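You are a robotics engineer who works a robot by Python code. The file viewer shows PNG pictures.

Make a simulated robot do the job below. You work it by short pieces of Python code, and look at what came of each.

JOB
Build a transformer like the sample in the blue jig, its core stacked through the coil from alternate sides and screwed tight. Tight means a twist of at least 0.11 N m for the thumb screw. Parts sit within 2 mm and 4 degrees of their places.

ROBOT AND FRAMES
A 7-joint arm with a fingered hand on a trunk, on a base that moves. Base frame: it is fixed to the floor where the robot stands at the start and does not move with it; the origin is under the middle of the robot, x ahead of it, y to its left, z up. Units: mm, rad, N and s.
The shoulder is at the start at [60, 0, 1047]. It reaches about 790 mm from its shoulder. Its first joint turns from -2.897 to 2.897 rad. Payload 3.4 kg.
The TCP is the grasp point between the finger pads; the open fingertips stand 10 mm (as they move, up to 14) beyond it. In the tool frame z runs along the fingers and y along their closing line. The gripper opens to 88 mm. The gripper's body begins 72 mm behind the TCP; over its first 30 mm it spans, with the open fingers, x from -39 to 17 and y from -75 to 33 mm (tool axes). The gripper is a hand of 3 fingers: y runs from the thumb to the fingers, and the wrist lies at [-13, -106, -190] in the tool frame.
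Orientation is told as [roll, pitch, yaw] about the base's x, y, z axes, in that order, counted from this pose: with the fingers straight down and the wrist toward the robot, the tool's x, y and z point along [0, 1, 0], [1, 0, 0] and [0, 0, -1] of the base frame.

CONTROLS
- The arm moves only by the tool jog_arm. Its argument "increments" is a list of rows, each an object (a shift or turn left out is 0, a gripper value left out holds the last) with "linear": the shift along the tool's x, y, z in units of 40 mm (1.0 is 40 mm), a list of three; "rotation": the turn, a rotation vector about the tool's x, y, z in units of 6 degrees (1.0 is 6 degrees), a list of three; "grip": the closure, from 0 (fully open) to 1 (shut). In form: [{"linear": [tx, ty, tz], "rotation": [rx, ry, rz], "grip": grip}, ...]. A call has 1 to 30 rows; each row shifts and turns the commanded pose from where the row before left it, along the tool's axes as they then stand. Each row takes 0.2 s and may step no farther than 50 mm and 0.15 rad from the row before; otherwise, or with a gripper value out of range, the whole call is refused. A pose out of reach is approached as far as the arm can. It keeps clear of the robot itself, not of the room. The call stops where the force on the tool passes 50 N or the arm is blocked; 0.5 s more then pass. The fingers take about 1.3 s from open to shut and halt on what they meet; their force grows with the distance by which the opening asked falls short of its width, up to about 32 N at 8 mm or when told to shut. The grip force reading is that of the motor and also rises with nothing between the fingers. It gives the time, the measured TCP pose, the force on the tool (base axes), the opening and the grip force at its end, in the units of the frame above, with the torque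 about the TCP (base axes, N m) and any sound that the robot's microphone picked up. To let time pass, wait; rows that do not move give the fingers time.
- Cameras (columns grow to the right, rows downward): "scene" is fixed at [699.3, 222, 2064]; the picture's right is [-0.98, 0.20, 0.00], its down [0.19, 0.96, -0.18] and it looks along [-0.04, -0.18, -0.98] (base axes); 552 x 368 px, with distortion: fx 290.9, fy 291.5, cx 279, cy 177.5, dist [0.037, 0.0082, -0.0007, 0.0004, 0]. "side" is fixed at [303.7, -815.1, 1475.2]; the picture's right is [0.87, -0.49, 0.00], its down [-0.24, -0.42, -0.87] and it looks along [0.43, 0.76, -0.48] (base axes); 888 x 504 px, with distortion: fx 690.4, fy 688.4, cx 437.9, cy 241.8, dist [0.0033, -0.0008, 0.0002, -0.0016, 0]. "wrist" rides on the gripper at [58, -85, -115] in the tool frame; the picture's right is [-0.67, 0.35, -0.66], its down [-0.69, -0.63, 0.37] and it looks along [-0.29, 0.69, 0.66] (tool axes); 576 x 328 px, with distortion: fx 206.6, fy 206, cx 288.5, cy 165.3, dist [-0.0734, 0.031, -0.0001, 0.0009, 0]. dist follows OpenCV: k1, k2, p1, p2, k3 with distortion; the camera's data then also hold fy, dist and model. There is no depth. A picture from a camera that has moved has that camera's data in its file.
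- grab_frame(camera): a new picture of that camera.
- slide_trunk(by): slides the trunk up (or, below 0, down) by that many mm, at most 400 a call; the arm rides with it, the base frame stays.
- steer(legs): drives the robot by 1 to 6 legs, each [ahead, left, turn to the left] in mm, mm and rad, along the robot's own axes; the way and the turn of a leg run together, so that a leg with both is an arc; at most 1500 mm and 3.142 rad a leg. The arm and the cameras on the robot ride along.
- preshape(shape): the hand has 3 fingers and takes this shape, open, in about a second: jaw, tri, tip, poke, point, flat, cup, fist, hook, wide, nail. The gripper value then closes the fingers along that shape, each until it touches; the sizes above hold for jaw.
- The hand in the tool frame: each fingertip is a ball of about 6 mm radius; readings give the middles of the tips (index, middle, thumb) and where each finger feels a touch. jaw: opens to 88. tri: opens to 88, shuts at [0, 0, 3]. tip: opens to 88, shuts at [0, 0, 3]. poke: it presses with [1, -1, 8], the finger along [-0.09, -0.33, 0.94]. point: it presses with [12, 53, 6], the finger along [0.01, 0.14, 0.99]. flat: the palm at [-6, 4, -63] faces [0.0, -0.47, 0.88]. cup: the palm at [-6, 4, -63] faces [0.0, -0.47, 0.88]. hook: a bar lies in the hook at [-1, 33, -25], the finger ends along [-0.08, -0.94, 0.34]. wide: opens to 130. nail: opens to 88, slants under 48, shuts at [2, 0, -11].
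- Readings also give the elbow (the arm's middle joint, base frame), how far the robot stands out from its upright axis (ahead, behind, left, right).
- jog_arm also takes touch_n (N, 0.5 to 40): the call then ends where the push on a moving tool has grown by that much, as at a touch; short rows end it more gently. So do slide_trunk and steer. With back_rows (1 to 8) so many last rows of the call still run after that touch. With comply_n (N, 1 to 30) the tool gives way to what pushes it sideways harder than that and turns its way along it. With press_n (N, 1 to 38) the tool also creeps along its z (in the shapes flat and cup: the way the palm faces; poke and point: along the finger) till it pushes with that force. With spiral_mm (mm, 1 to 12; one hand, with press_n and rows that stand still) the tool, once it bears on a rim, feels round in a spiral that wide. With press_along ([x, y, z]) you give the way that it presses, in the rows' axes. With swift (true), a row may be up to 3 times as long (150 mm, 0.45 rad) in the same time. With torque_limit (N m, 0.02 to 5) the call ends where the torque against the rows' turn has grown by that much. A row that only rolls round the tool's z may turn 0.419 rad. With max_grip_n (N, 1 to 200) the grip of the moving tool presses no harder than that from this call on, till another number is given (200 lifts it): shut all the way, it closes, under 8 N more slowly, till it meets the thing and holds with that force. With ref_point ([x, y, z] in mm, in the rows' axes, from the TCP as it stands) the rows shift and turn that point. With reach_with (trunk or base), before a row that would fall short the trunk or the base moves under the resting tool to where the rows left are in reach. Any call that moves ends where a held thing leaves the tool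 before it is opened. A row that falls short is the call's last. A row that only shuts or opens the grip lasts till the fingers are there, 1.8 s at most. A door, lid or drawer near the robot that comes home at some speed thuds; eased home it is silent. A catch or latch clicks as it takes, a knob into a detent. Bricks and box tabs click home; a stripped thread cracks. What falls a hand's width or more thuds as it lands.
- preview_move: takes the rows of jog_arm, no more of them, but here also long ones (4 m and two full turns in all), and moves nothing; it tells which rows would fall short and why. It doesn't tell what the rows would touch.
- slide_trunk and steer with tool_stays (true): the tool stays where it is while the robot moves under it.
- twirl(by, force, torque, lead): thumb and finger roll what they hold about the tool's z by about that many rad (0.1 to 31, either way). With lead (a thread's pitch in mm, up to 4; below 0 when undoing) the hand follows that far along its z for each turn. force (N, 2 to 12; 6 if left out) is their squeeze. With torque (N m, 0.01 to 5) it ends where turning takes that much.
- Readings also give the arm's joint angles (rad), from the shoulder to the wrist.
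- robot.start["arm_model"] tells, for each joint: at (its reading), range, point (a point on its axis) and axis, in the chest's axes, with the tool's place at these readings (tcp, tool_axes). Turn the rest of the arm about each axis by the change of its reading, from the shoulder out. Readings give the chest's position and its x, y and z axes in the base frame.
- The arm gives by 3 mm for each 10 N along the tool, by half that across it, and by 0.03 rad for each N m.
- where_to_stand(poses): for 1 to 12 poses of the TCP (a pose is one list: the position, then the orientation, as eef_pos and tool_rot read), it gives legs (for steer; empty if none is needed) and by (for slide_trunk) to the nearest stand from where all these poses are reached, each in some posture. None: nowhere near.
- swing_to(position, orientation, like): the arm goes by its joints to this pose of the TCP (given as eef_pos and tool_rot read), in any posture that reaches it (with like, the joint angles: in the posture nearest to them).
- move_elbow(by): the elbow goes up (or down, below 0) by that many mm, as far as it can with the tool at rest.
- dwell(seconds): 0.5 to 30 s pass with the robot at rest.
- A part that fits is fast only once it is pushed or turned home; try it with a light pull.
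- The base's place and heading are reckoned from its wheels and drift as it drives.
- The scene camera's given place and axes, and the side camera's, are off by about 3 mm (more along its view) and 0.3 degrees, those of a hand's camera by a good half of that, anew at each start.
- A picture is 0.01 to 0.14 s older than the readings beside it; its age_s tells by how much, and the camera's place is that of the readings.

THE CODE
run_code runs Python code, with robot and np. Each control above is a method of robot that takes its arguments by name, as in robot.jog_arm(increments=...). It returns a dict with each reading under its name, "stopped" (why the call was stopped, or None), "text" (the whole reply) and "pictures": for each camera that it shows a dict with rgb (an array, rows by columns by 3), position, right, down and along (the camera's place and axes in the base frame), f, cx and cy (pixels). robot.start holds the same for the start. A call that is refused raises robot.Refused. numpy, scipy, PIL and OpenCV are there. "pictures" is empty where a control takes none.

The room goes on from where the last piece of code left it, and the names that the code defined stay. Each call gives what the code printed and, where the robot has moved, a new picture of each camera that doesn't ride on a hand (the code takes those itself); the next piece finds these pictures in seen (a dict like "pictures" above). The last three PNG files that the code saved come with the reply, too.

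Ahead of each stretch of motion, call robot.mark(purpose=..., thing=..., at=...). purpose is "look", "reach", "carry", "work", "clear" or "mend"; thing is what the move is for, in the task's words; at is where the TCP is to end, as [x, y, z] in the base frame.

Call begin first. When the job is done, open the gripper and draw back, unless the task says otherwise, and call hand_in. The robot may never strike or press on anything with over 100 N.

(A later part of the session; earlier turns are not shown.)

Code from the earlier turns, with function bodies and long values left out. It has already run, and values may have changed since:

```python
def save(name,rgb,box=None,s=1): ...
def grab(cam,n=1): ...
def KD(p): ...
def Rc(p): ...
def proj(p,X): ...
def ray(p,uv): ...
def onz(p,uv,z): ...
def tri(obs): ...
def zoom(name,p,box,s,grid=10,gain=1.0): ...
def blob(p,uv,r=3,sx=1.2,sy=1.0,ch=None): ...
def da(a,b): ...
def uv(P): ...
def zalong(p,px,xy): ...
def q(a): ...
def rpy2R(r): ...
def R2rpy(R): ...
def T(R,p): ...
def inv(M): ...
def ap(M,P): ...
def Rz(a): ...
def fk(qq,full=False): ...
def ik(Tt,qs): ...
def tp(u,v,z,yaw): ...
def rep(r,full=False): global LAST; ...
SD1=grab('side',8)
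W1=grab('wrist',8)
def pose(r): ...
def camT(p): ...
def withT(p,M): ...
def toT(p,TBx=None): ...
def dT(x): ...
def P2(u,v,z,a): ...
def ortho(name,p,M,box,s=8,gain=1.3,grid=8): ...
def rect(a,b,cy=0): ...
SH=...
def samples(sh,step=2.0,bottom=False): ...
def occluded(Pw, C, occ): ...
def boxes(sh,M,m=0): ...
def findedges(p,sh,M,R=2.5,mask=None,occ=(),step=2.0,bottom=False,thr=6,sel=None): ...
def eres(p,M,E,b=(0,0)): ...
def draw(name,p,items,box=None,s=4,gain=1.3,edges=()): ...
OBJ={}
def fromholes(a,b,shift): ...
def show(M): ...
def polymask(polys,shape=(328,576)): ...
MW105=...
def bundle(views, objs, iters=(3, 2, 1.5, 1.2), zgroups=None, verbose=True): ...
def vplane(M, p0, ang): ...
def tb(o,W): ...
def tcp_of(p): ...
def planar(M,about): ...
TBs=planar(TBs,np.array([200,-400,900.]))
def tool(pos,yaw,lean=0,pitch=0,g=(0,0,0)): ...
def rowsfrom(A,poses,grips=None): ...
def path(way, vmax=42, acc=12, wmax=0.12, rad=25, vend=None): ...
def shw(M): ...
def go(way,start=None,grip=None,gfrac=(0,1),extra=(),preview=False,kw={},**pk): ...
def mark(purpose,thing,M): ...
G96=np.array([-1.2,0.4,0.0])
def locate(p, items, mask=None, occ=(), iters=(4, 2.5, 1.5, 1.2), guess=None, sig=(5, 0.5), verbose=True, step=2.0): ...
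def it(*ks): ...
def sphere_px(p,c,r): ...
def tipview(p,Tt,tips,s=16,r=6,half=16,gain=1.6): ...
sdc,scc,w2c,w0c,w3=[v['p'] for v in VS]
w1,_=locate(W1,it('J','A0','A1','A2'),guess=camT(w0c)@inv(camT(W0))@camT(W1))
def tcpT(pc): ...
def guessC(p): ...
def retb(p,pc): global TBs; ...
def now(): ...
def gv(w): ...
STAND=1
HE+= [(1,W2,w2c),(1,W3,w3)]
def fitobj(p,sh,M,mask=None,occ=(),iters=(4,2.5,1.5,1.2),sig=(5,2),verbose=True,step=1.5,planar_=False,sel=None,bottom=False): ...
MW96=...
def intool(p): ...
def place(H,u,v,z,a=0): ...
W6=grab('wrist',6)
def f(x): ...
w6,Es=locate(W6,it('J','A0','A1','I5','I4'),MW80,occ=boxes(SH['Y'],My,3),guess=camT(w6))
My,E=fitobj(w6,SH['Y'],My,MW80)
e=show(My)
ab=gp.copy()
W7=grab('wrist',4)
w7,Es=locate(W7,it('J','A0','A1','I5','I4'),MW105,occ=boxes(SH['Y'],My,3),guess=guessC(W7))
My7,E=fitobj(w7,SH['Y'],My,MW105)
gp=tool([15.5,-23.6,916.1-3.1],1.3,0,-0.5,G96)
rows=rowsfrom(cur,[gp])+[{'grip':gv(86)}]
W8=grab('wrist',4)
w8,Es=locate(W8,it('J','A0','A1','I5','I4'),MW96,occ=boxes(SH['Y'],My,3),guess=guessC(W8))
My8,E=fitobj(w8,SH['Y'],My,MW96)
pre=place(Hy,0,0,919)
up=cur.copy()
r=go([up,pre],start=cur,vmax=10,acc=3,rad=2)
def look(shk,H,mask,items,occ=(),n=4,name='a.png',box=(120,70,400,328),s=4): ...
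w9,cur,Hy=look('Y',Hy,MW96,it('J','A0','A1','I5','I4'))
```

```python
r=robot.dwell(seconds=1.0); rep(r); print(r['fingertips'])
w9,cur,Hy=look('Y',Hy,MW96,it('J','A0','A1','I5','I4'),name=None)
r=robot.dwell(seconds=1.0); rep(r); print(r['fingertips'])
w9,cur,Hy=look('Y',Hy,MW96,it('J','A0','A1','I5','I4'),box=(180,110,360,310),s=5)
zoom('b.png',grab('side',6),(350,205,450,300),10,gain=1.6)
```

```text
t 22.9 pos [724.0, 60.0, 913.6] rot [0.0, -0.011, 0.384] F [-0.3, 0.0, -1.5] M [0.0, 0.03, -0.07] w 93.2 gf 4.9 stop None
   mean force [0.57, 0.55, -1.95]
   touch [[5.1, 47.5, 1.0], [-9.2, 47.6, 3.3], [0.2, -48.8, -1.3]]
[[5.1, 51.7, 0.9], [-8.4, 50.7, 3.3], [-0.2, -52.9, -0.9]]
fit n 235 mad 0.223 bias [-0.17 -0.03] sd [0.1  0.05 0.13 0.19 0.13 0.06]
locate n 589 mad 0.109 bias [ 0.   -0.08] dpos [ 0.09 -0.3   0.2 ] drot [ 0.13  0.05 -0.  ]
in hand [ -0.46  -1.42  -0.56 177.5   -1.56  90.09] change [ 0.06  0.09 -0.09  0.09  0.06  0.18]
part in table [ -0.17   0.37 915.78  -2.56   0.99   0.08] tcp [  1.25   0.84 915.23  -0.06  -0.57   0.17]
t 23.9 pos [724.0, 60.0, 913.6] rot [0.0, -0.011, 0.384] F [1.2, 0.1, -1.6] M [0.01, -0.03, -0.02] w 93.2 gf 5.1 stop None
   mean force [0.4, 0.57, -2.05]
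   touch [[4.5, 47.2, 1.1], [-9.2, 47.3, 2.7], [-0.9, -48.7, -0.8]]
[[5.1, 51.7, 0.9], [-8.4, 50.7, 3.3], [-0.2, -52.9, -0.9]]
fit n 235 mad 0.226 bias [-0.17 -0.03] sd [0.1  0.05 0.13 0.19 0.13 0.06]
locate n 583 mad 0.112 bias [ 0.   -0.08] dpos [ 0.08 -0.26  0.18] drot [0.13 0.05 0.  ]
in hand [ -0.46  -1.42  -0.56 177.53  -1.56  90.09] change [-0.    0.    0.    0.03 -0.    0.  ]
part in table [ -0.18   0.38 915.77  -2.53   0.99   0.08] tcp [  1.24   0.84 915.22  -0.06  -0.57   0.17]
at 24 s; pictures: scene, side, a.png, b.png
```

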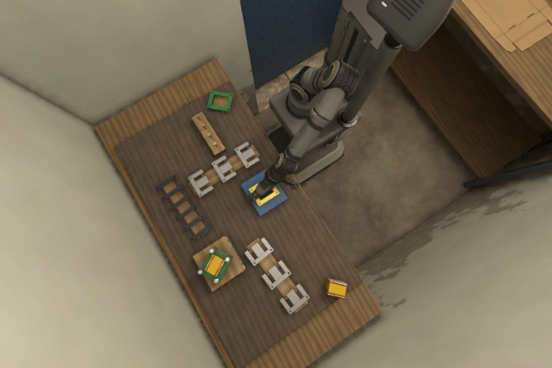

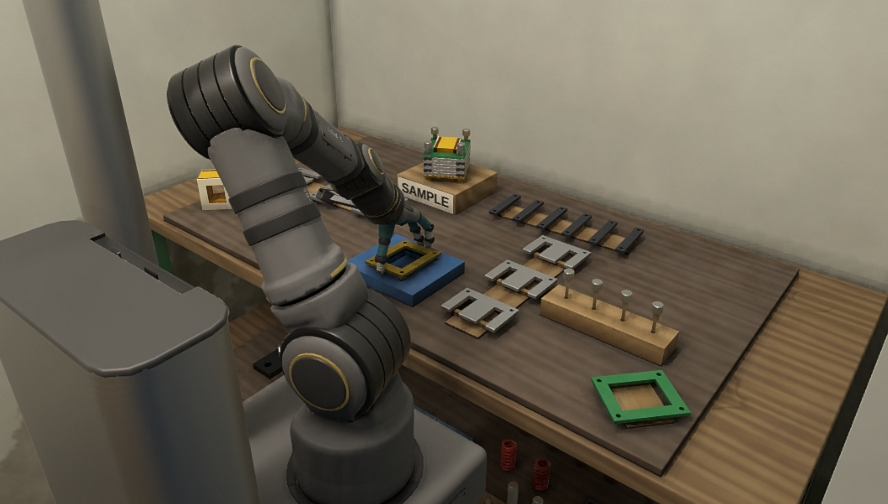

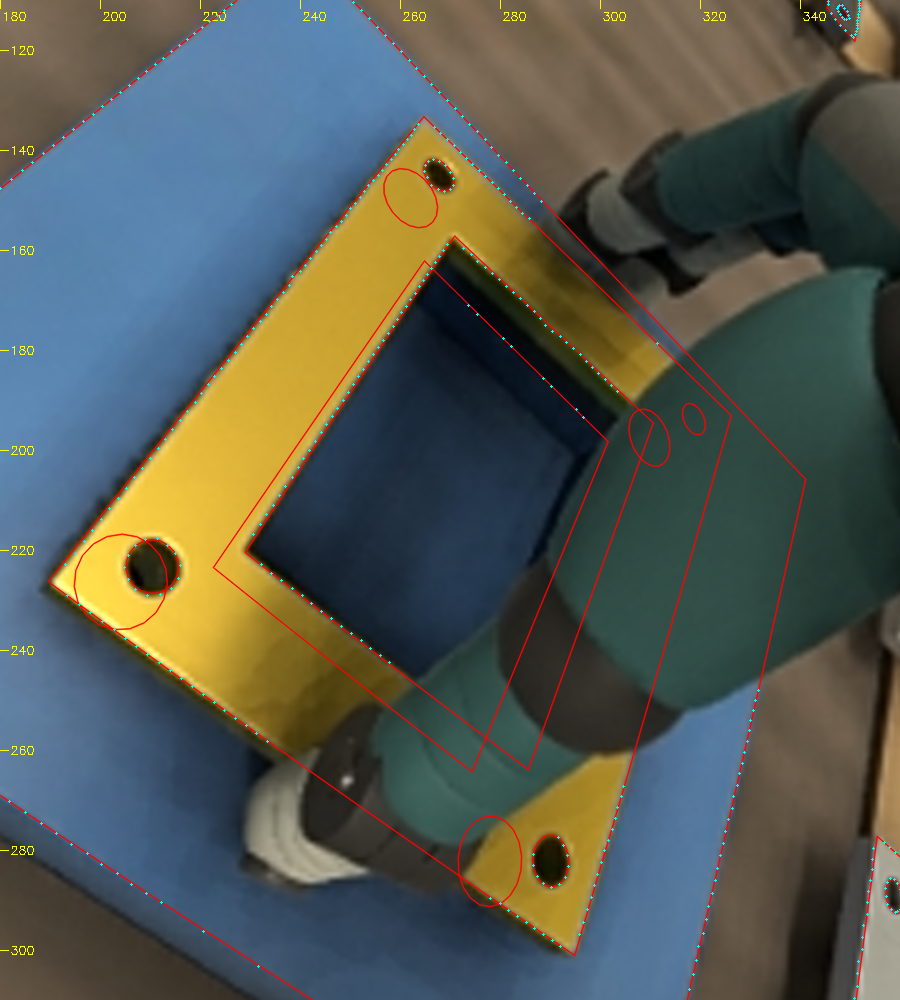

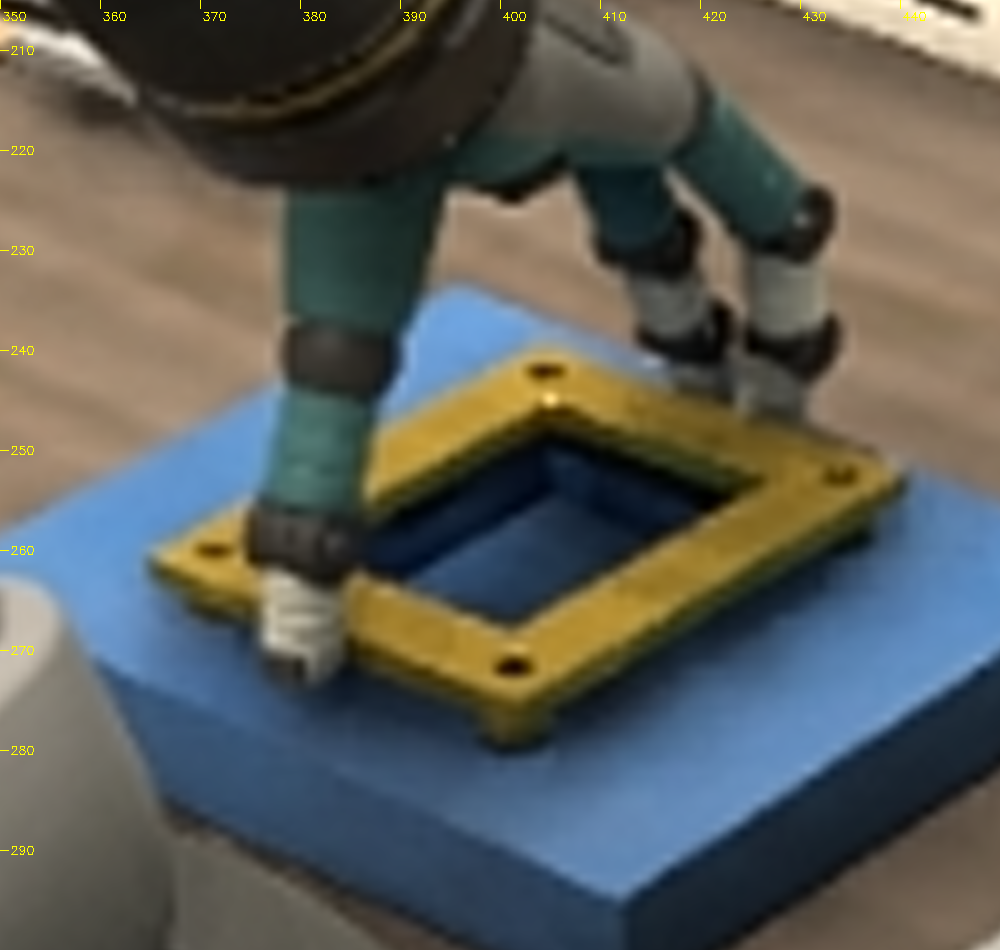

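```python
r=robot.jog_arm(increments=[{'grip':gv(84)}],max_grip_n=10); rep(r); print(r['fingertips'])
w9,cur,Hy=look('Y',Hy,MW96,it('J','A0','A1','I5','I4'),box=(180,110,360,310),s=5)
if 'touch' in r: print(ap(inv(Hy),r['touch']))
```

```text
t 24.6 pos [724.3, 60.2, 913.8] rot [0.0, -0.013, 0.384] F [0.6, 0.1, -0.8] M [0.05, 0.02, -0.03] w 90.7 gf 10.5 stop None
   mean force [0.79, 0.65, -1.58]
   touch [[5.8, 46.8, 3.2], [-9.1, 47.2, 2.7], [-0.5, -49.3, -0.3]]
   joints allow a turn about the tool's z of [2.793, -0.349]
[[5.9, 50.2, 2.0], [-8.4, 50.7, 3.3], [0.4, -52.7, 0.5]]
fit n 236 mad 0.229 bias [-0.21 -0.06] sd [0.1  0.05 0.14 0.18 0.12 0.06]
locate n 601 mad 0.107 bias [ 0.01 -0.05] dpos [ 0.14 -0.35  0.18] drot [0.14 0.05 0.01]
in hand [ -0.49  -1.97   0.8  178.33  -2.11  90.13] change [-0.52  0.03 -1.38  0.8   0.56 -0.02]
part in table [ -0.35   0.37 914.64  -1.67   1.54   0.  ] tcp [  1.61   0.86 915.46  -0.    -0.58   0.13]
[[ 48.81   6.41  -0.41]
 [ 49.22  -8.49  -0.33]
 [-47.34  -0.1   -0.65]]
at 25 s; pictures: scene, side, a.png
```

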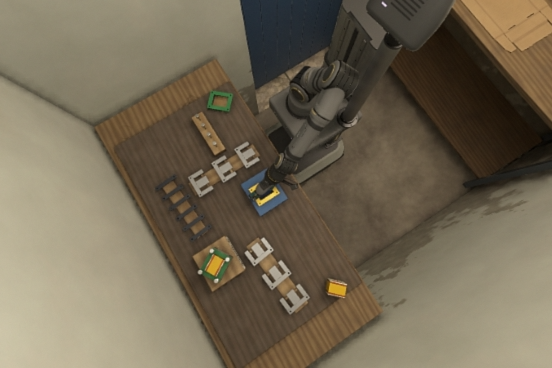

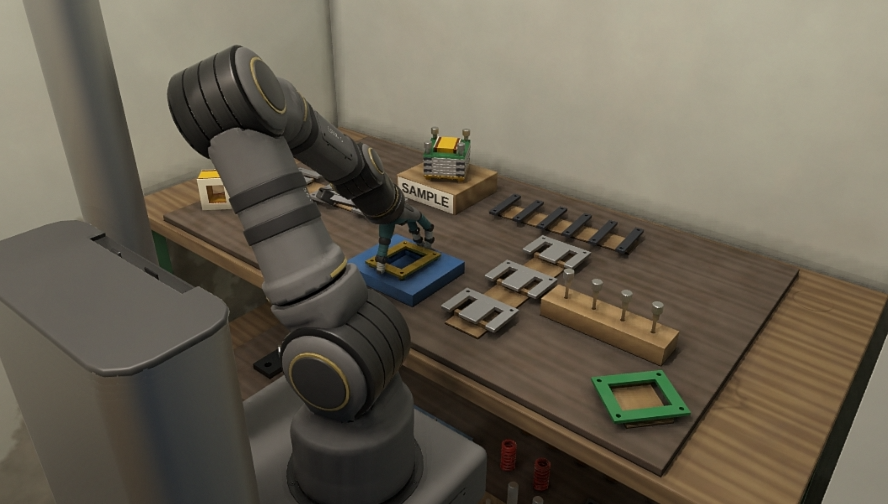

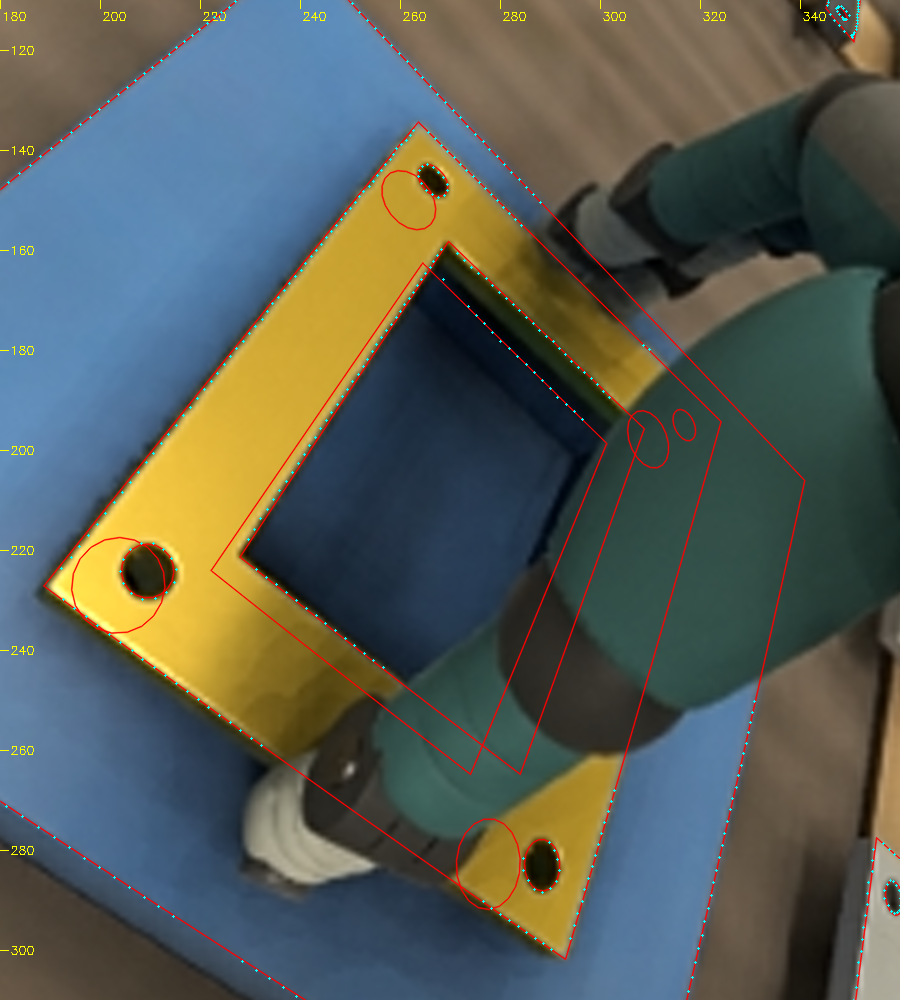

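```python
tg=cur.copy(); tg[:3,3]+=[0.25,-0.3,-4.5]
mark('carry','yellow bottom frame',tg)
r=go([tg],start=cur,vmax=0.6,acc=1,kw=dict(touch_n=3)); print(r['text'])
w9,cur,Hy=look('Y',Hy,MW96,it('J','A0','A1','I5','I4'),box=(180,110,360,310),s=5)
if 'touch' in r: print(ap(cur,r['touch'])); 
print(ap(cur,r['fingertips']))
zoom('b.png',grab('side',6),(350,205,450,300),10,gain=1.6)
```

```text
t 26.6 pos [725.3, 61.4, 913.4] rot [0.0, -0.013, 0.384] F [1.8, -0.2, -0.8] M [0.06, -0.05, -0.02] w 90.7 gf 9.9 stop stopped in row 7: the force on the tool changed by as much as was asked; the commanded pose now lies on the row's line, as far along as the tool got
   touch [[5.5, 46.5, 3.3], [-9.3, 47.5, 3.5], [-0.6, -48.9, -1.0]]
   joints allow a turn about the tool's z of [2.793, -0.349]
   stopped in row 7 the force on the tool changed by as much as was asked; the commanded pose now lies on the row's line, as far along as the tool got
  now [  2.07  -0.77 914.42  -0.1   -0.56   0.09] err [ 0.22 -1.33  3.46] q [-1.85  0.47 -1.21  2.16 -0.04  0.3   0.82] tips [[5.9, 50.2, 2.0], [-8.4, 50.7, 3.3], [0.4, -52.7, 0.5]]
time_s: 26.6
eef_pos: [725.3, 61.4, 913.4]
tool_rot: [0.0, -0.013, 0.384]
ft_force: [1.8, -0.2, -0.8]
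wrist_torque: [0.06, -0.05, -0.02]
gripper_width: 90.7
finger_force: 9.9
shape: wide
fingertips: [[5.9, 50.2, 2.0], [-8.4, 50.7, 3.3], [0.4, -52.7, 0.5]]
touch: [[5.5, 46.5, 3.3], [-9.3, 47.5, 3.5], [-0.6, -48.9, -1.0]]
joint angles: [-1.847, 0.469, -1.21, 2.164, -0.037, 0.302, 0.82]
elbow: [436.9, -166.7, 1274.7]
joints allow a turn about the tool's z of: [2.793, -0.349]
trunk travel left (down, up): [-520.0, 70.0]
robot x, y, heading: [437.3, -308.1, 0.383]
stands out: [471.0, 271.0, 314.0, 273.0]
chest position: [433.5, -311.2, 1048.0]
chest axes: [[0.9275, 0.3738, 0.0001], [-0.3738, 0.9275, -0.0005], [-0.0003, 0.0005, 1.0]]
stopped in row 7: the force on the tool changed by as much as was asked; the commanded pose now lies on the row's line, as far along as the tool got
fit n 236 mad 0.231 bias [-0.24 -0.05] sd [0.1  0.05 0.14 0.18 0.12 0.06]
locate n 592 mad 0.103 bias [-0.01 -0.01] dpos [-0.96  1.78 -0.49] drot [ 0.07 -0.1   0.06]
in hand [ -0.65  -1.81   1.15 177.91  -1.92  90.17] change [ 0.17 -0.15 -0.34 -0.42 -0.19 -0.04]
part in table [ -0.42   0.58 912.85  -2.12   1.26  -0.02] tcp [  1.37   1.24 914.02  -0.03  -0.66   0.15]
[[ 47.89   6.86 911.25]
 [ 48.93  -7.94 911.07]
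 [-47.53   0.51 914.45]]
[[ 51.58   7.27 912.59]
 [ 52.13  -7.03 911.31]
 [-51.32   1.5  912.91]]
at 27 s; pictures: scene, side, a.png, b.png
```

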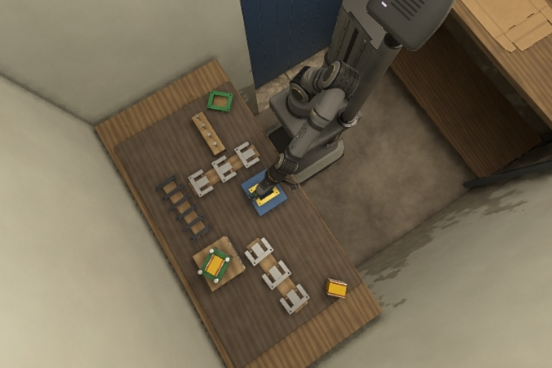

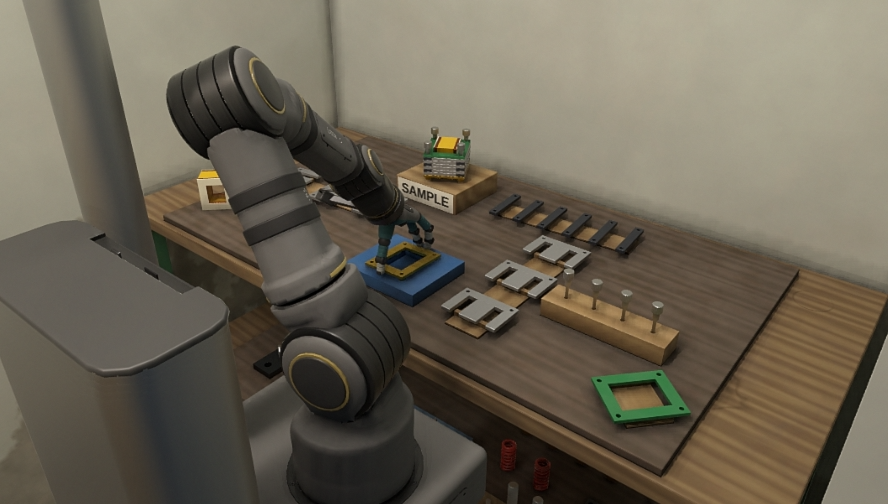

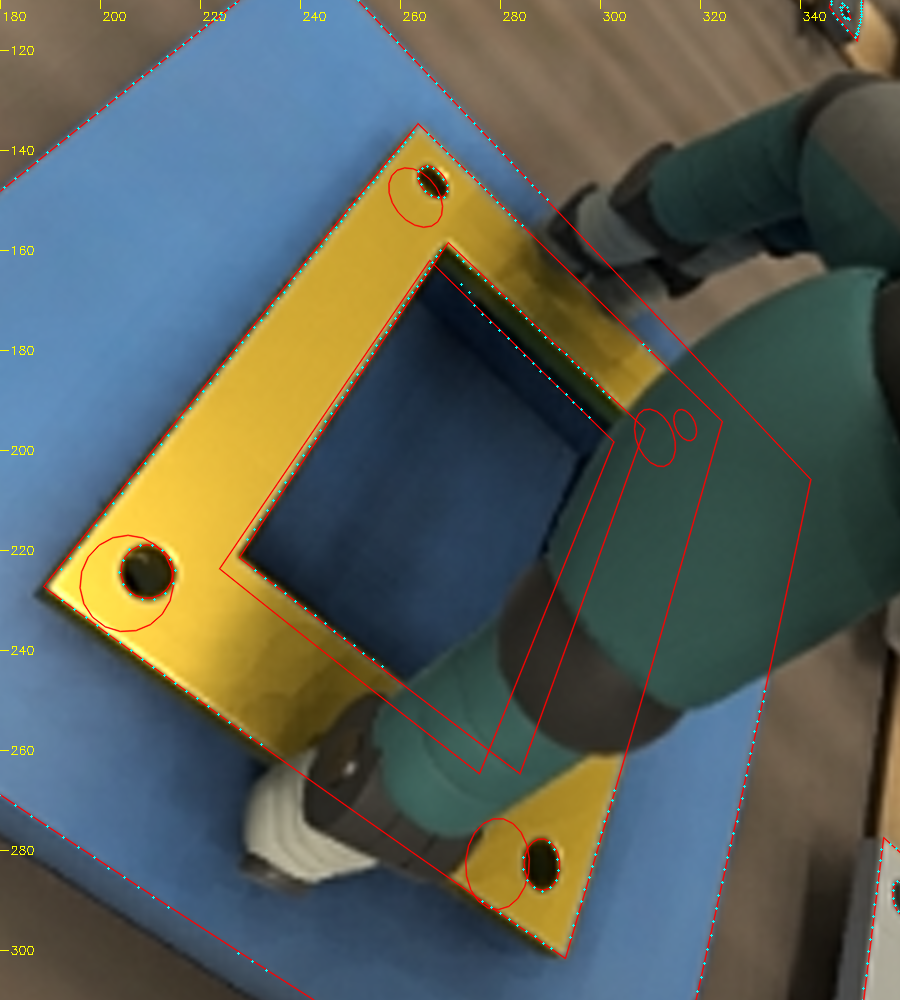

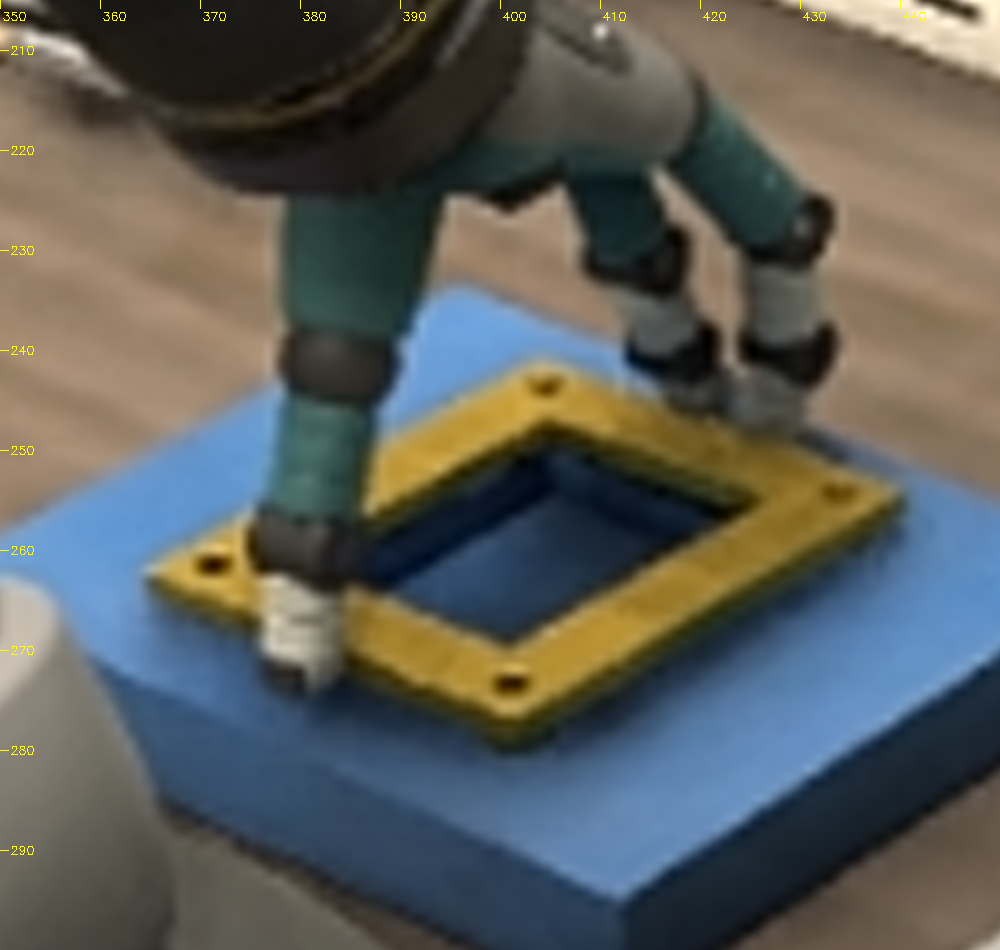

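```python
SD9=grab('side',8); sd9=withT(SD9,camT(sdc)); W9=grab('wrist',6); w9=withT(W9,camT(w9))
sd9t=withT(SD9,inv(cur)@camT(sdc)); w9t=intool(W9); sd1t=withT(SD1,inv(tcpT(w1))@camT(sdc)); w1t=intool(W1)
zoom('a.png',SD9,(360,195,450,285),12,gain=1.7,grid=5)
zoom('b.png',W9,(270,110,400,240),9,gain=1.8)
zoom('c.png',SD1,(140,165,240,265),10,gain=1.7,grid=5)
```

```text
at 27 s; pictures: a.png, b.png, c.png
```

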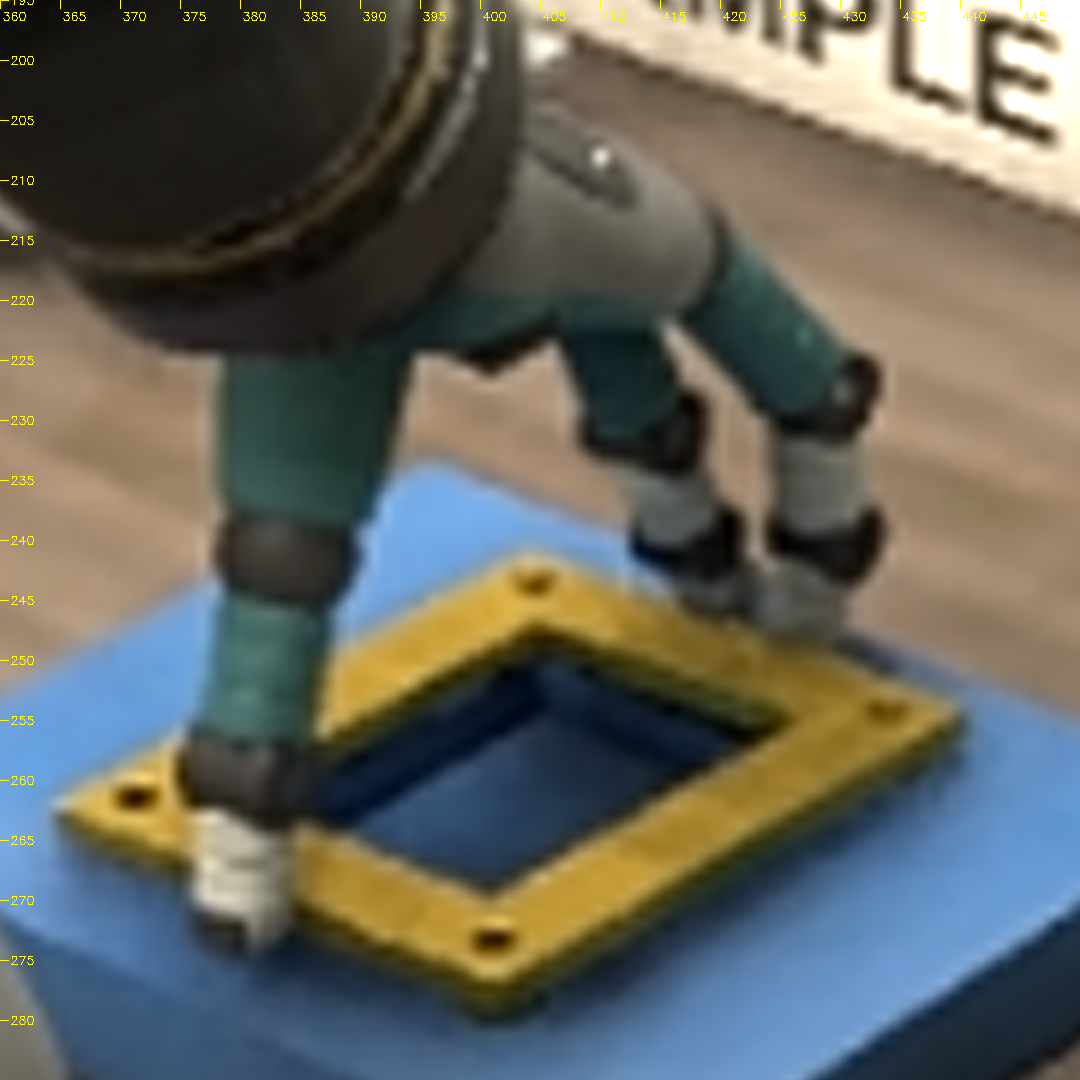

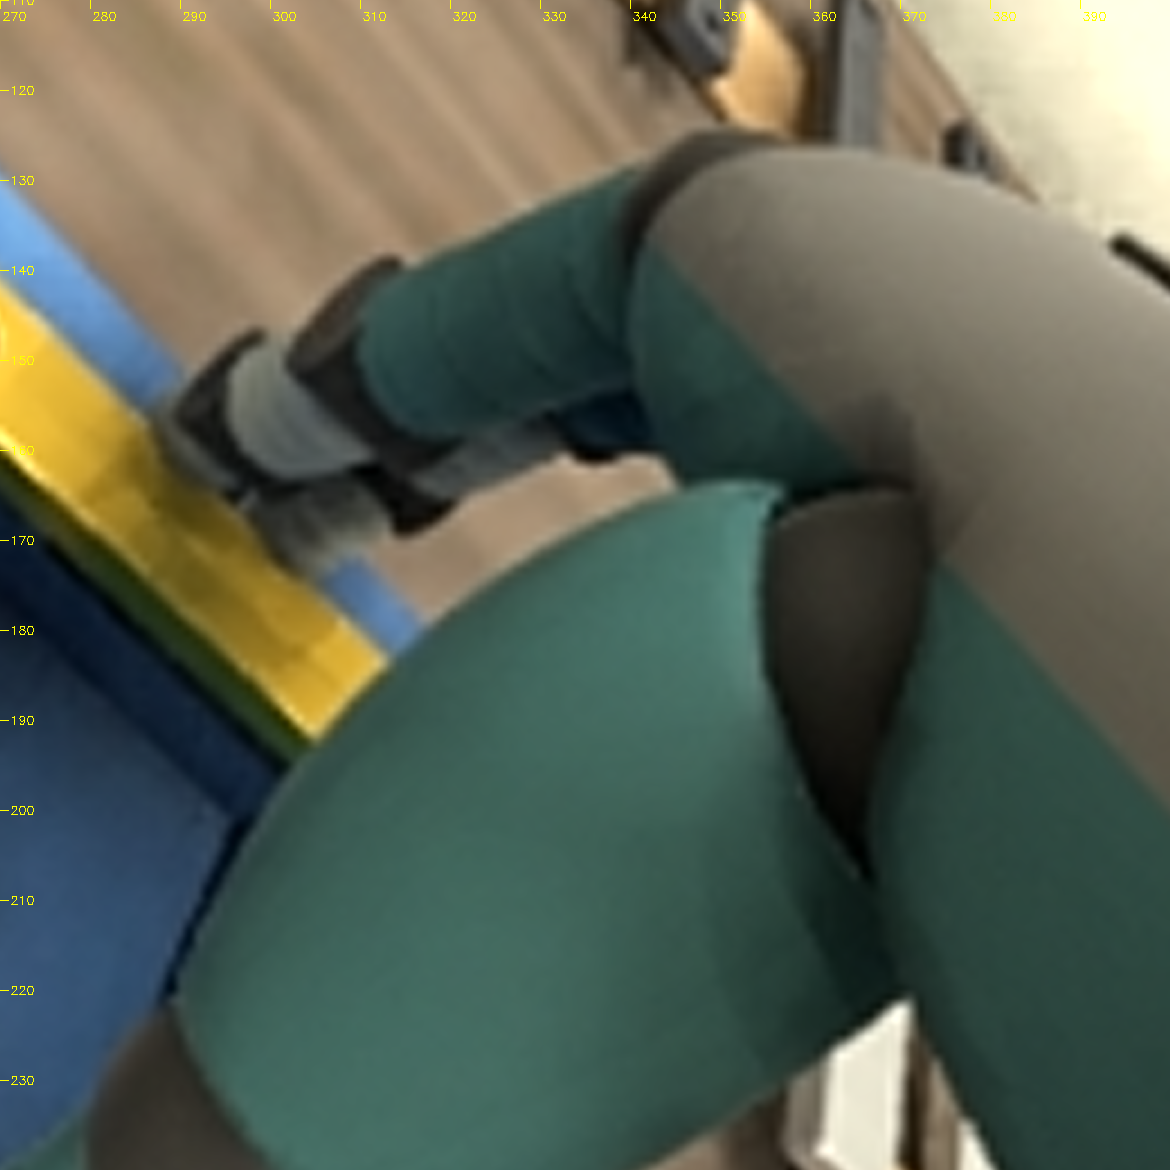

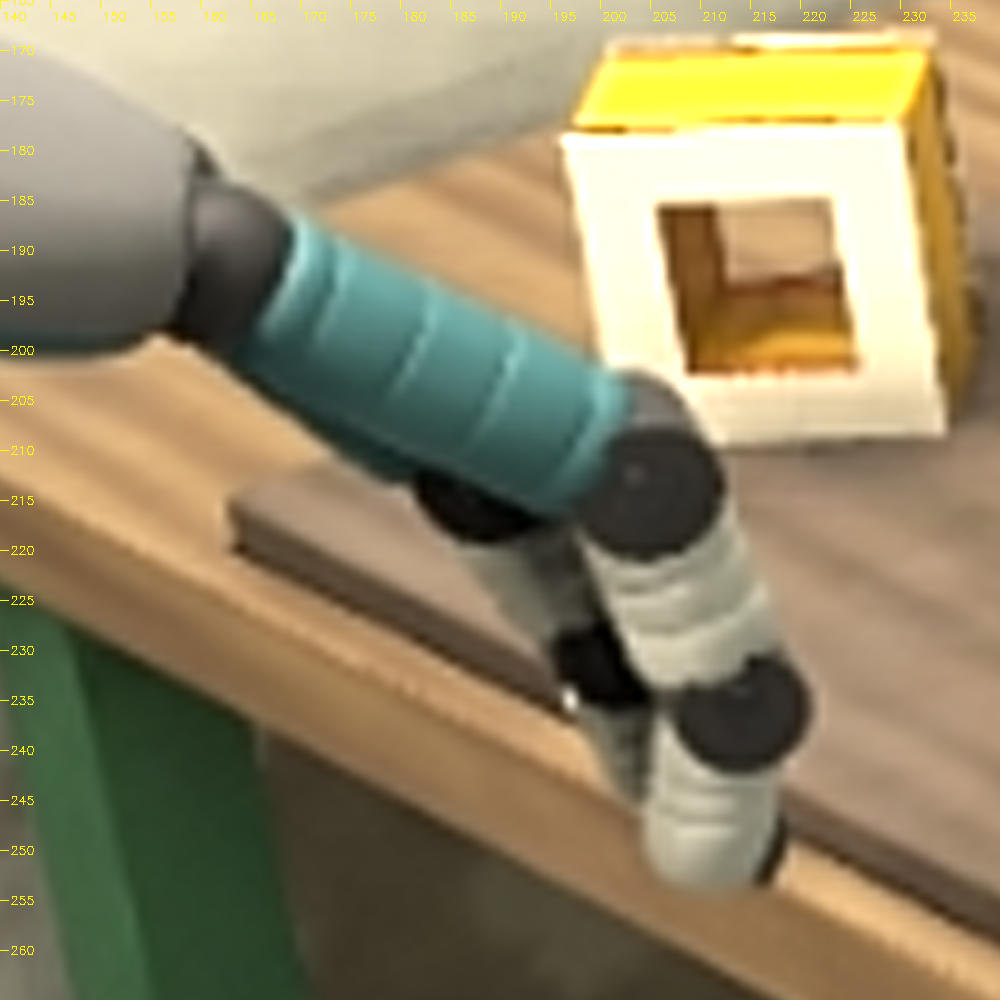

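```python
J={}
for k,(a,b) in {'iP':((413.6,229.5),(313,151)),'iD':((417.3,239.2),(298.5,156)),'mP':((428.2,227.5),(336,153)),'mD':((428.8,239.3),(313,162)),'tM':((383.8,240),(298,240)),'tI':((380.5,259),(257,266)),'tC':((385.7,224),(338,198))}.items():
    J[k],e=tri([(sd9t,a),(w9t,b)]); print(k,J[k],e)
J['iM'],e=tri([(sd1t,(155,184)),(w9t,(351,137))]); print(J['iM'],e)
J['mM'],e=tri([(sd1t,(161,191)),(sd9t,(417,216))]); print(J['mM'],e)
def capsules(J): return [(J['tC'],J['tM'],15.5,12),(J['tM'],J['tI'],11,9),(J['iM'],J['iP'],9,8),(J['mM'],J['mP'],9,8),(J['iP'],J['iD'],7.5,7),(J['mP'],J['mD'],7.5,7)]
def clear(Tt,box=(-31,31,-23.5,23.5,896,961.6)):
    out=[]
    lo=np.array(box[0::2]);hi=np.array(box[1::2])
    for a,b,r0,r1 in capsules(J)[:4]:
        s=np.linspace(0,1,15)[:,None]; P=ap(Tt,a+(b-a)*s); d=np.linalg.norm(np.maximum(np.maximum(lo-P,P-hi),0),axis=1)-(r0+(r1-r0)*s[:,0]); out.append(d.min())
    return np.array(out)
for k in range(6):
    top=916+6*k
    print('layer',k,'E at CoM +v',clear(tool([0,10.7,top-3.5],0,0,-0.7,[-1.2,-1,0.5])),' -v',clear(tool([0,-10.7,top-3.5],0,0,-0.7,[-1.2,-1,0.5])))
for k in range(4):
    top=916+6*k
    for lean in (0,6,10):
        print('layer',k,'lean',lean,'I +v',clear(tool([0,32,top-3.5],0,-lean,-0.7,[-1.2,-1,0.5])),' -v',clear(tool([0,-32,top-3.5],0,lean,-0.7,[-1.2,-1,0.5])))
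```

```text
iP [  8.13  35.93 -30.92] [array([-0.21,  0.55]), array([ 0.97, -0.88])]
iD [  7.25  43.86 -10.1 ] [array([-0.1 ,  0.21]), array([ 0.35, -0.29])]
mP [ -9.98  52.02 -34.47] [array([-0.07,  0.24]), array([ 0.38, -0.36])]
mD [ -8.58  54.25 -10.03] [array([-0.27,  0.64]), array([ 0.97, -0.84])]
tM [  4.2  -39.54 -45.8 ] [array([-0.46,  0.54]), array([ 2.  , -1.39])]
tI [  2.44 -50.33 -17.71] [array([-0.24,  0.18]), array([ 0.8 , -0.49])]
tC [  9.51 -27.   -67.98] [array([ 0.  , -0.01]), array([-0.02,  0.01])]
[  8.01  25.58 -65.16] [array([-0.07,  0.22]), array([ 0.2 , -0.28])]
[ -7.44  27.94 -64.7 ] [array([ 0.04, -0.45]), array([0.02, 0.24])]
layer 0 E at CoM +v [-7.45 -2.9  -8.34 -0.42]  -v [-7.45 -2.9  -8.34 -0.42]
layer 1 E at CoM +v [-3.83 -2.45 -6.41  3.49]  -v [-3.83 -2.45 -6.41  3.49]
layer 2 E at CoM +v [-0.09 -0.03 -4.37  7.45]  -v [-0.09 -0.03 -4.37  7.45]
layer 3 E at CoM +v [ 4.81  2.43 -2.4  11.31]  -v [ 4.81  2.43 -2.4  11.31]
layer 4 E at CoM +v [10.25  4.88  0.75 15.23]  -v [10.25  4.88  0.75 15.23]
layer 5 E at CoM +v [15.93  7.32  5.92 19.16]  -v [15.93  7.32  5.92 19.16]
layer 0 lean 0 I +v [ 3.33  5.09  9.27 -0.31]  -v [-7.23 -2.33 -8.34  9.03]
layer 0 lean 6 I +v [ 8.29  9.39 13.77  2.35]  -v [-3.85  0.36 -4.24 13.95]
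layer 0 lean 10 I +v [11.31 12.28 15.81  4.92]  -v [-0.78  2.84 -1.34 17.29]
layer 1 lean 0 I +v [4.32 5.32 9.54 3.53]  -v [-3.51 -1.91 -6.41 11.46]
layer 1 lean 6 I +v [ 8.48  9.48 13.77  5.31]  -v [-0.8   0.76 -3.96 15.56]
layer 1 lean 10 I +v [11.33 12.28 15.81  7.2 ]  -v [ 1.67  3.15 -1.34 18.38]
layer 2 lean 0 I +v [ 6.3   6.62 10.    7.47]  -v [ 0.3   0.48 -4.37 14.25]
layer 2 lean 6 I +v [ 9.87 10.02 13.77  8.69]  -v [ 2.52  2.62 -3.11 17.59]
layer 2 lean 10 I +v [12.36 12.36 15.81 10.03]  -v [ 4.49  4.49 -1.2  19.95]
layer 3 lean 0 I +v [ 9.81  8.09 10.66 11.32]  -v [ 5.09  2.96 -2.4  17.37]
layer 3 lean 6 I +v [12.68 10.83 13.79 12.34]  -v [ 6.85  4.6  -1.72 20.02]
layer 3 lean 10 I +v [14.73 12.69 15.81 13.28]  -v [ 8.38  6.03 -0.45 21.91]
at 27 s; pictures: none, as the robot has not moved
```

```python
J['iP']=np.array([7.5,37.5,-31.5]); J['iD']=np.array([6.5,45,-11])
up=cur.copy(); up[:3,3]+=[0,0,25]
up2=tool([-5,15,1000],-5)
mark('clear','yellow bottom frame',up2)
rows=[{'grip':gv(105)}]+rowsfrom(cur,path([cur,up,up2],vmax=30,acc=7,rad=10))
r=robot.jog_arm(increments=rows); rep(r)
W=grab('wrist',4)
w,Es=locate(W,it('J','A0','A1','A2','B0','I5','I4','I3'),MW105,occ=boxes(SH['Y'],P2(0,0,910,0),2),guess=guessC(W)); HE.append((1,W,w)); cur=retb(W,w)
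My,E=fitobj(w,SH['Y'],P2(0,0,910,0),MW105); print(show(My),shw(cur))
OBJ['Y']=('Y',P2(*show(My)[:2],910,show(My)[5]))
print('chest',ap(inv(TBs),r['chest position']),np.degrees(r['robot x, y, heading'][2])-show(TBs)[5])
draw('a.png',w,it('J','Y'),(100,100,400,328),4,edges=Es+[E])
```

```text
t 29.4 pos [712.2, 71.0, 998.4] rot [-0.001, -0.002, 0.29] F [-0.3, -0.1, -0.5] M [-0.01, 0.01, 0.01] w 105.8 gf 0.0 stop None
   joints allow a turn about the tool's z of [0.0, -2.618]
locate n 995 mad 0.139 bias [0.05 0.06] dpos [ 0.46 -1.33  0.68] drot [ 0.06 -0.09  0.08]
fit n 341 mad 0.145 bias [-0.1   0.02] sd [0.11 0.1  0.31 0.15 0.2  0.06]
[ -0.44   0.32 909.79  -0.2   -0.01   0.01] [ -5.56  14.1  999.88  -0.09  -0.02  -5.17]
chest [-406.38 -236.76 1049.2 ] 0.23086842052202527
at 29 s; pictures: scene, side, a.png
```

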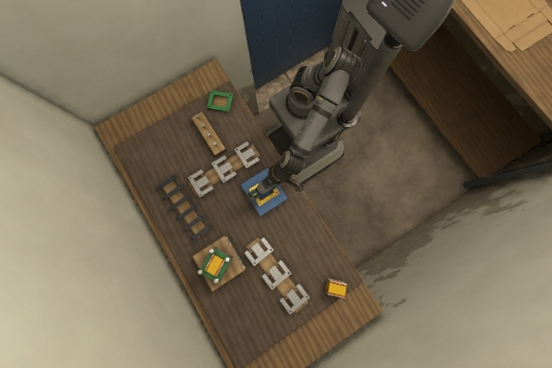

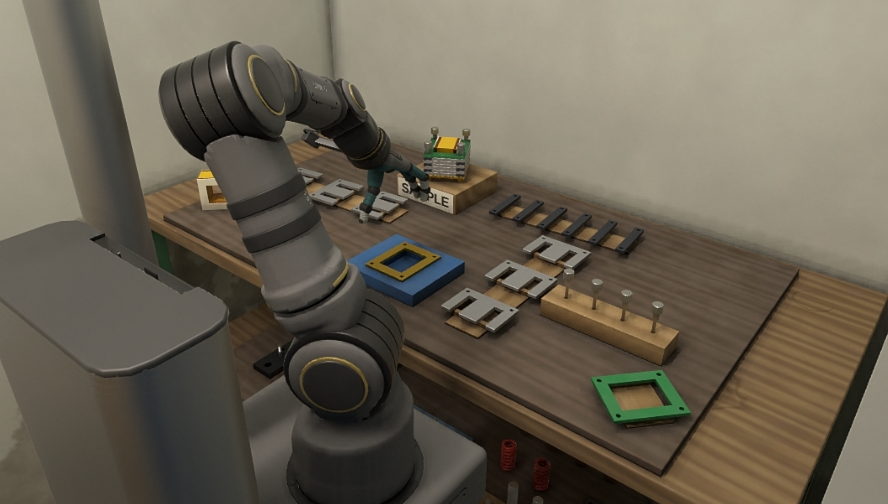

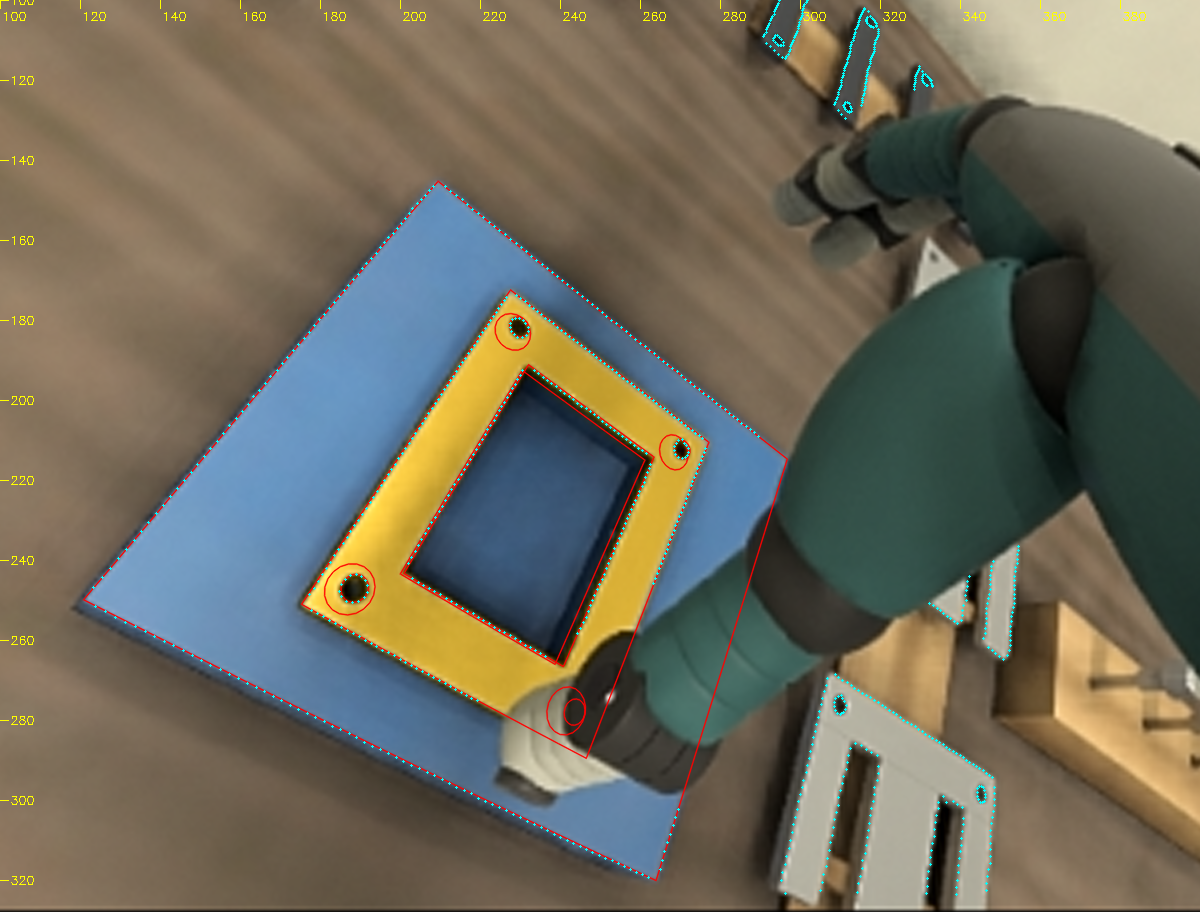

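```python
print(r['joint angles'])
mark('reach','coil',P2(-32,453,990,0))
r=robot.steer(legs=[[5.0,327.0,0.0]]); rep(r); print(r['robot x, y, heading'],r['stands out'],r['joint angles'])
STAND=2
W=grab('wrist',6)
w,Es=locate(W,it('B0','B1','B2','J','Y'),MW105,guess=guessC(W),iters=(10,6,4,2.5,1.5,1.2),sig=(10,1)); HE.append((2,W,w)); cur=retb(W,w)
print(shw(cur),'chest',ap(inv(TBs),r['chest position']),np.degrees(r['robot x, y, heading'][2])-show(TBs)[5])
Wc0,wc0=W,w
draw('a.png',w,it('B0','B1','B2','J'),(0,0,576,328),2.5,edges=Es)
```

```text
[-2.136, 0.398, -1.504, 2.004, -0.105, 0.646, 0.894]
t 31.6 pos [597.5, 374.6, 999.3] rot [-0.003, -0.002, 0.284] F [-0.4, 0.2, 1.0] M [-0.03, 0.01, -0.01] w 105.8 gf 0.0 stop None
[318.1, -6.0, 0.377] [472.0, 269.0, 337.0, 266.0] [-2.131, 0.4, -1.499, 2.002, -0.103, 0.648, 0.895]
locate n 800 mad 0.124 bias [0.02 0.04] dpos [-1.97  1.34  1.41] drot [0.17 0.18 0.19]
[  -1.25  340.98 1000.92    0.02    0.26   -5.21] chest [-400.42   89.73 1051.17] 0.07255035071027294
at 32 s; pictures: scene, side, a.png
```

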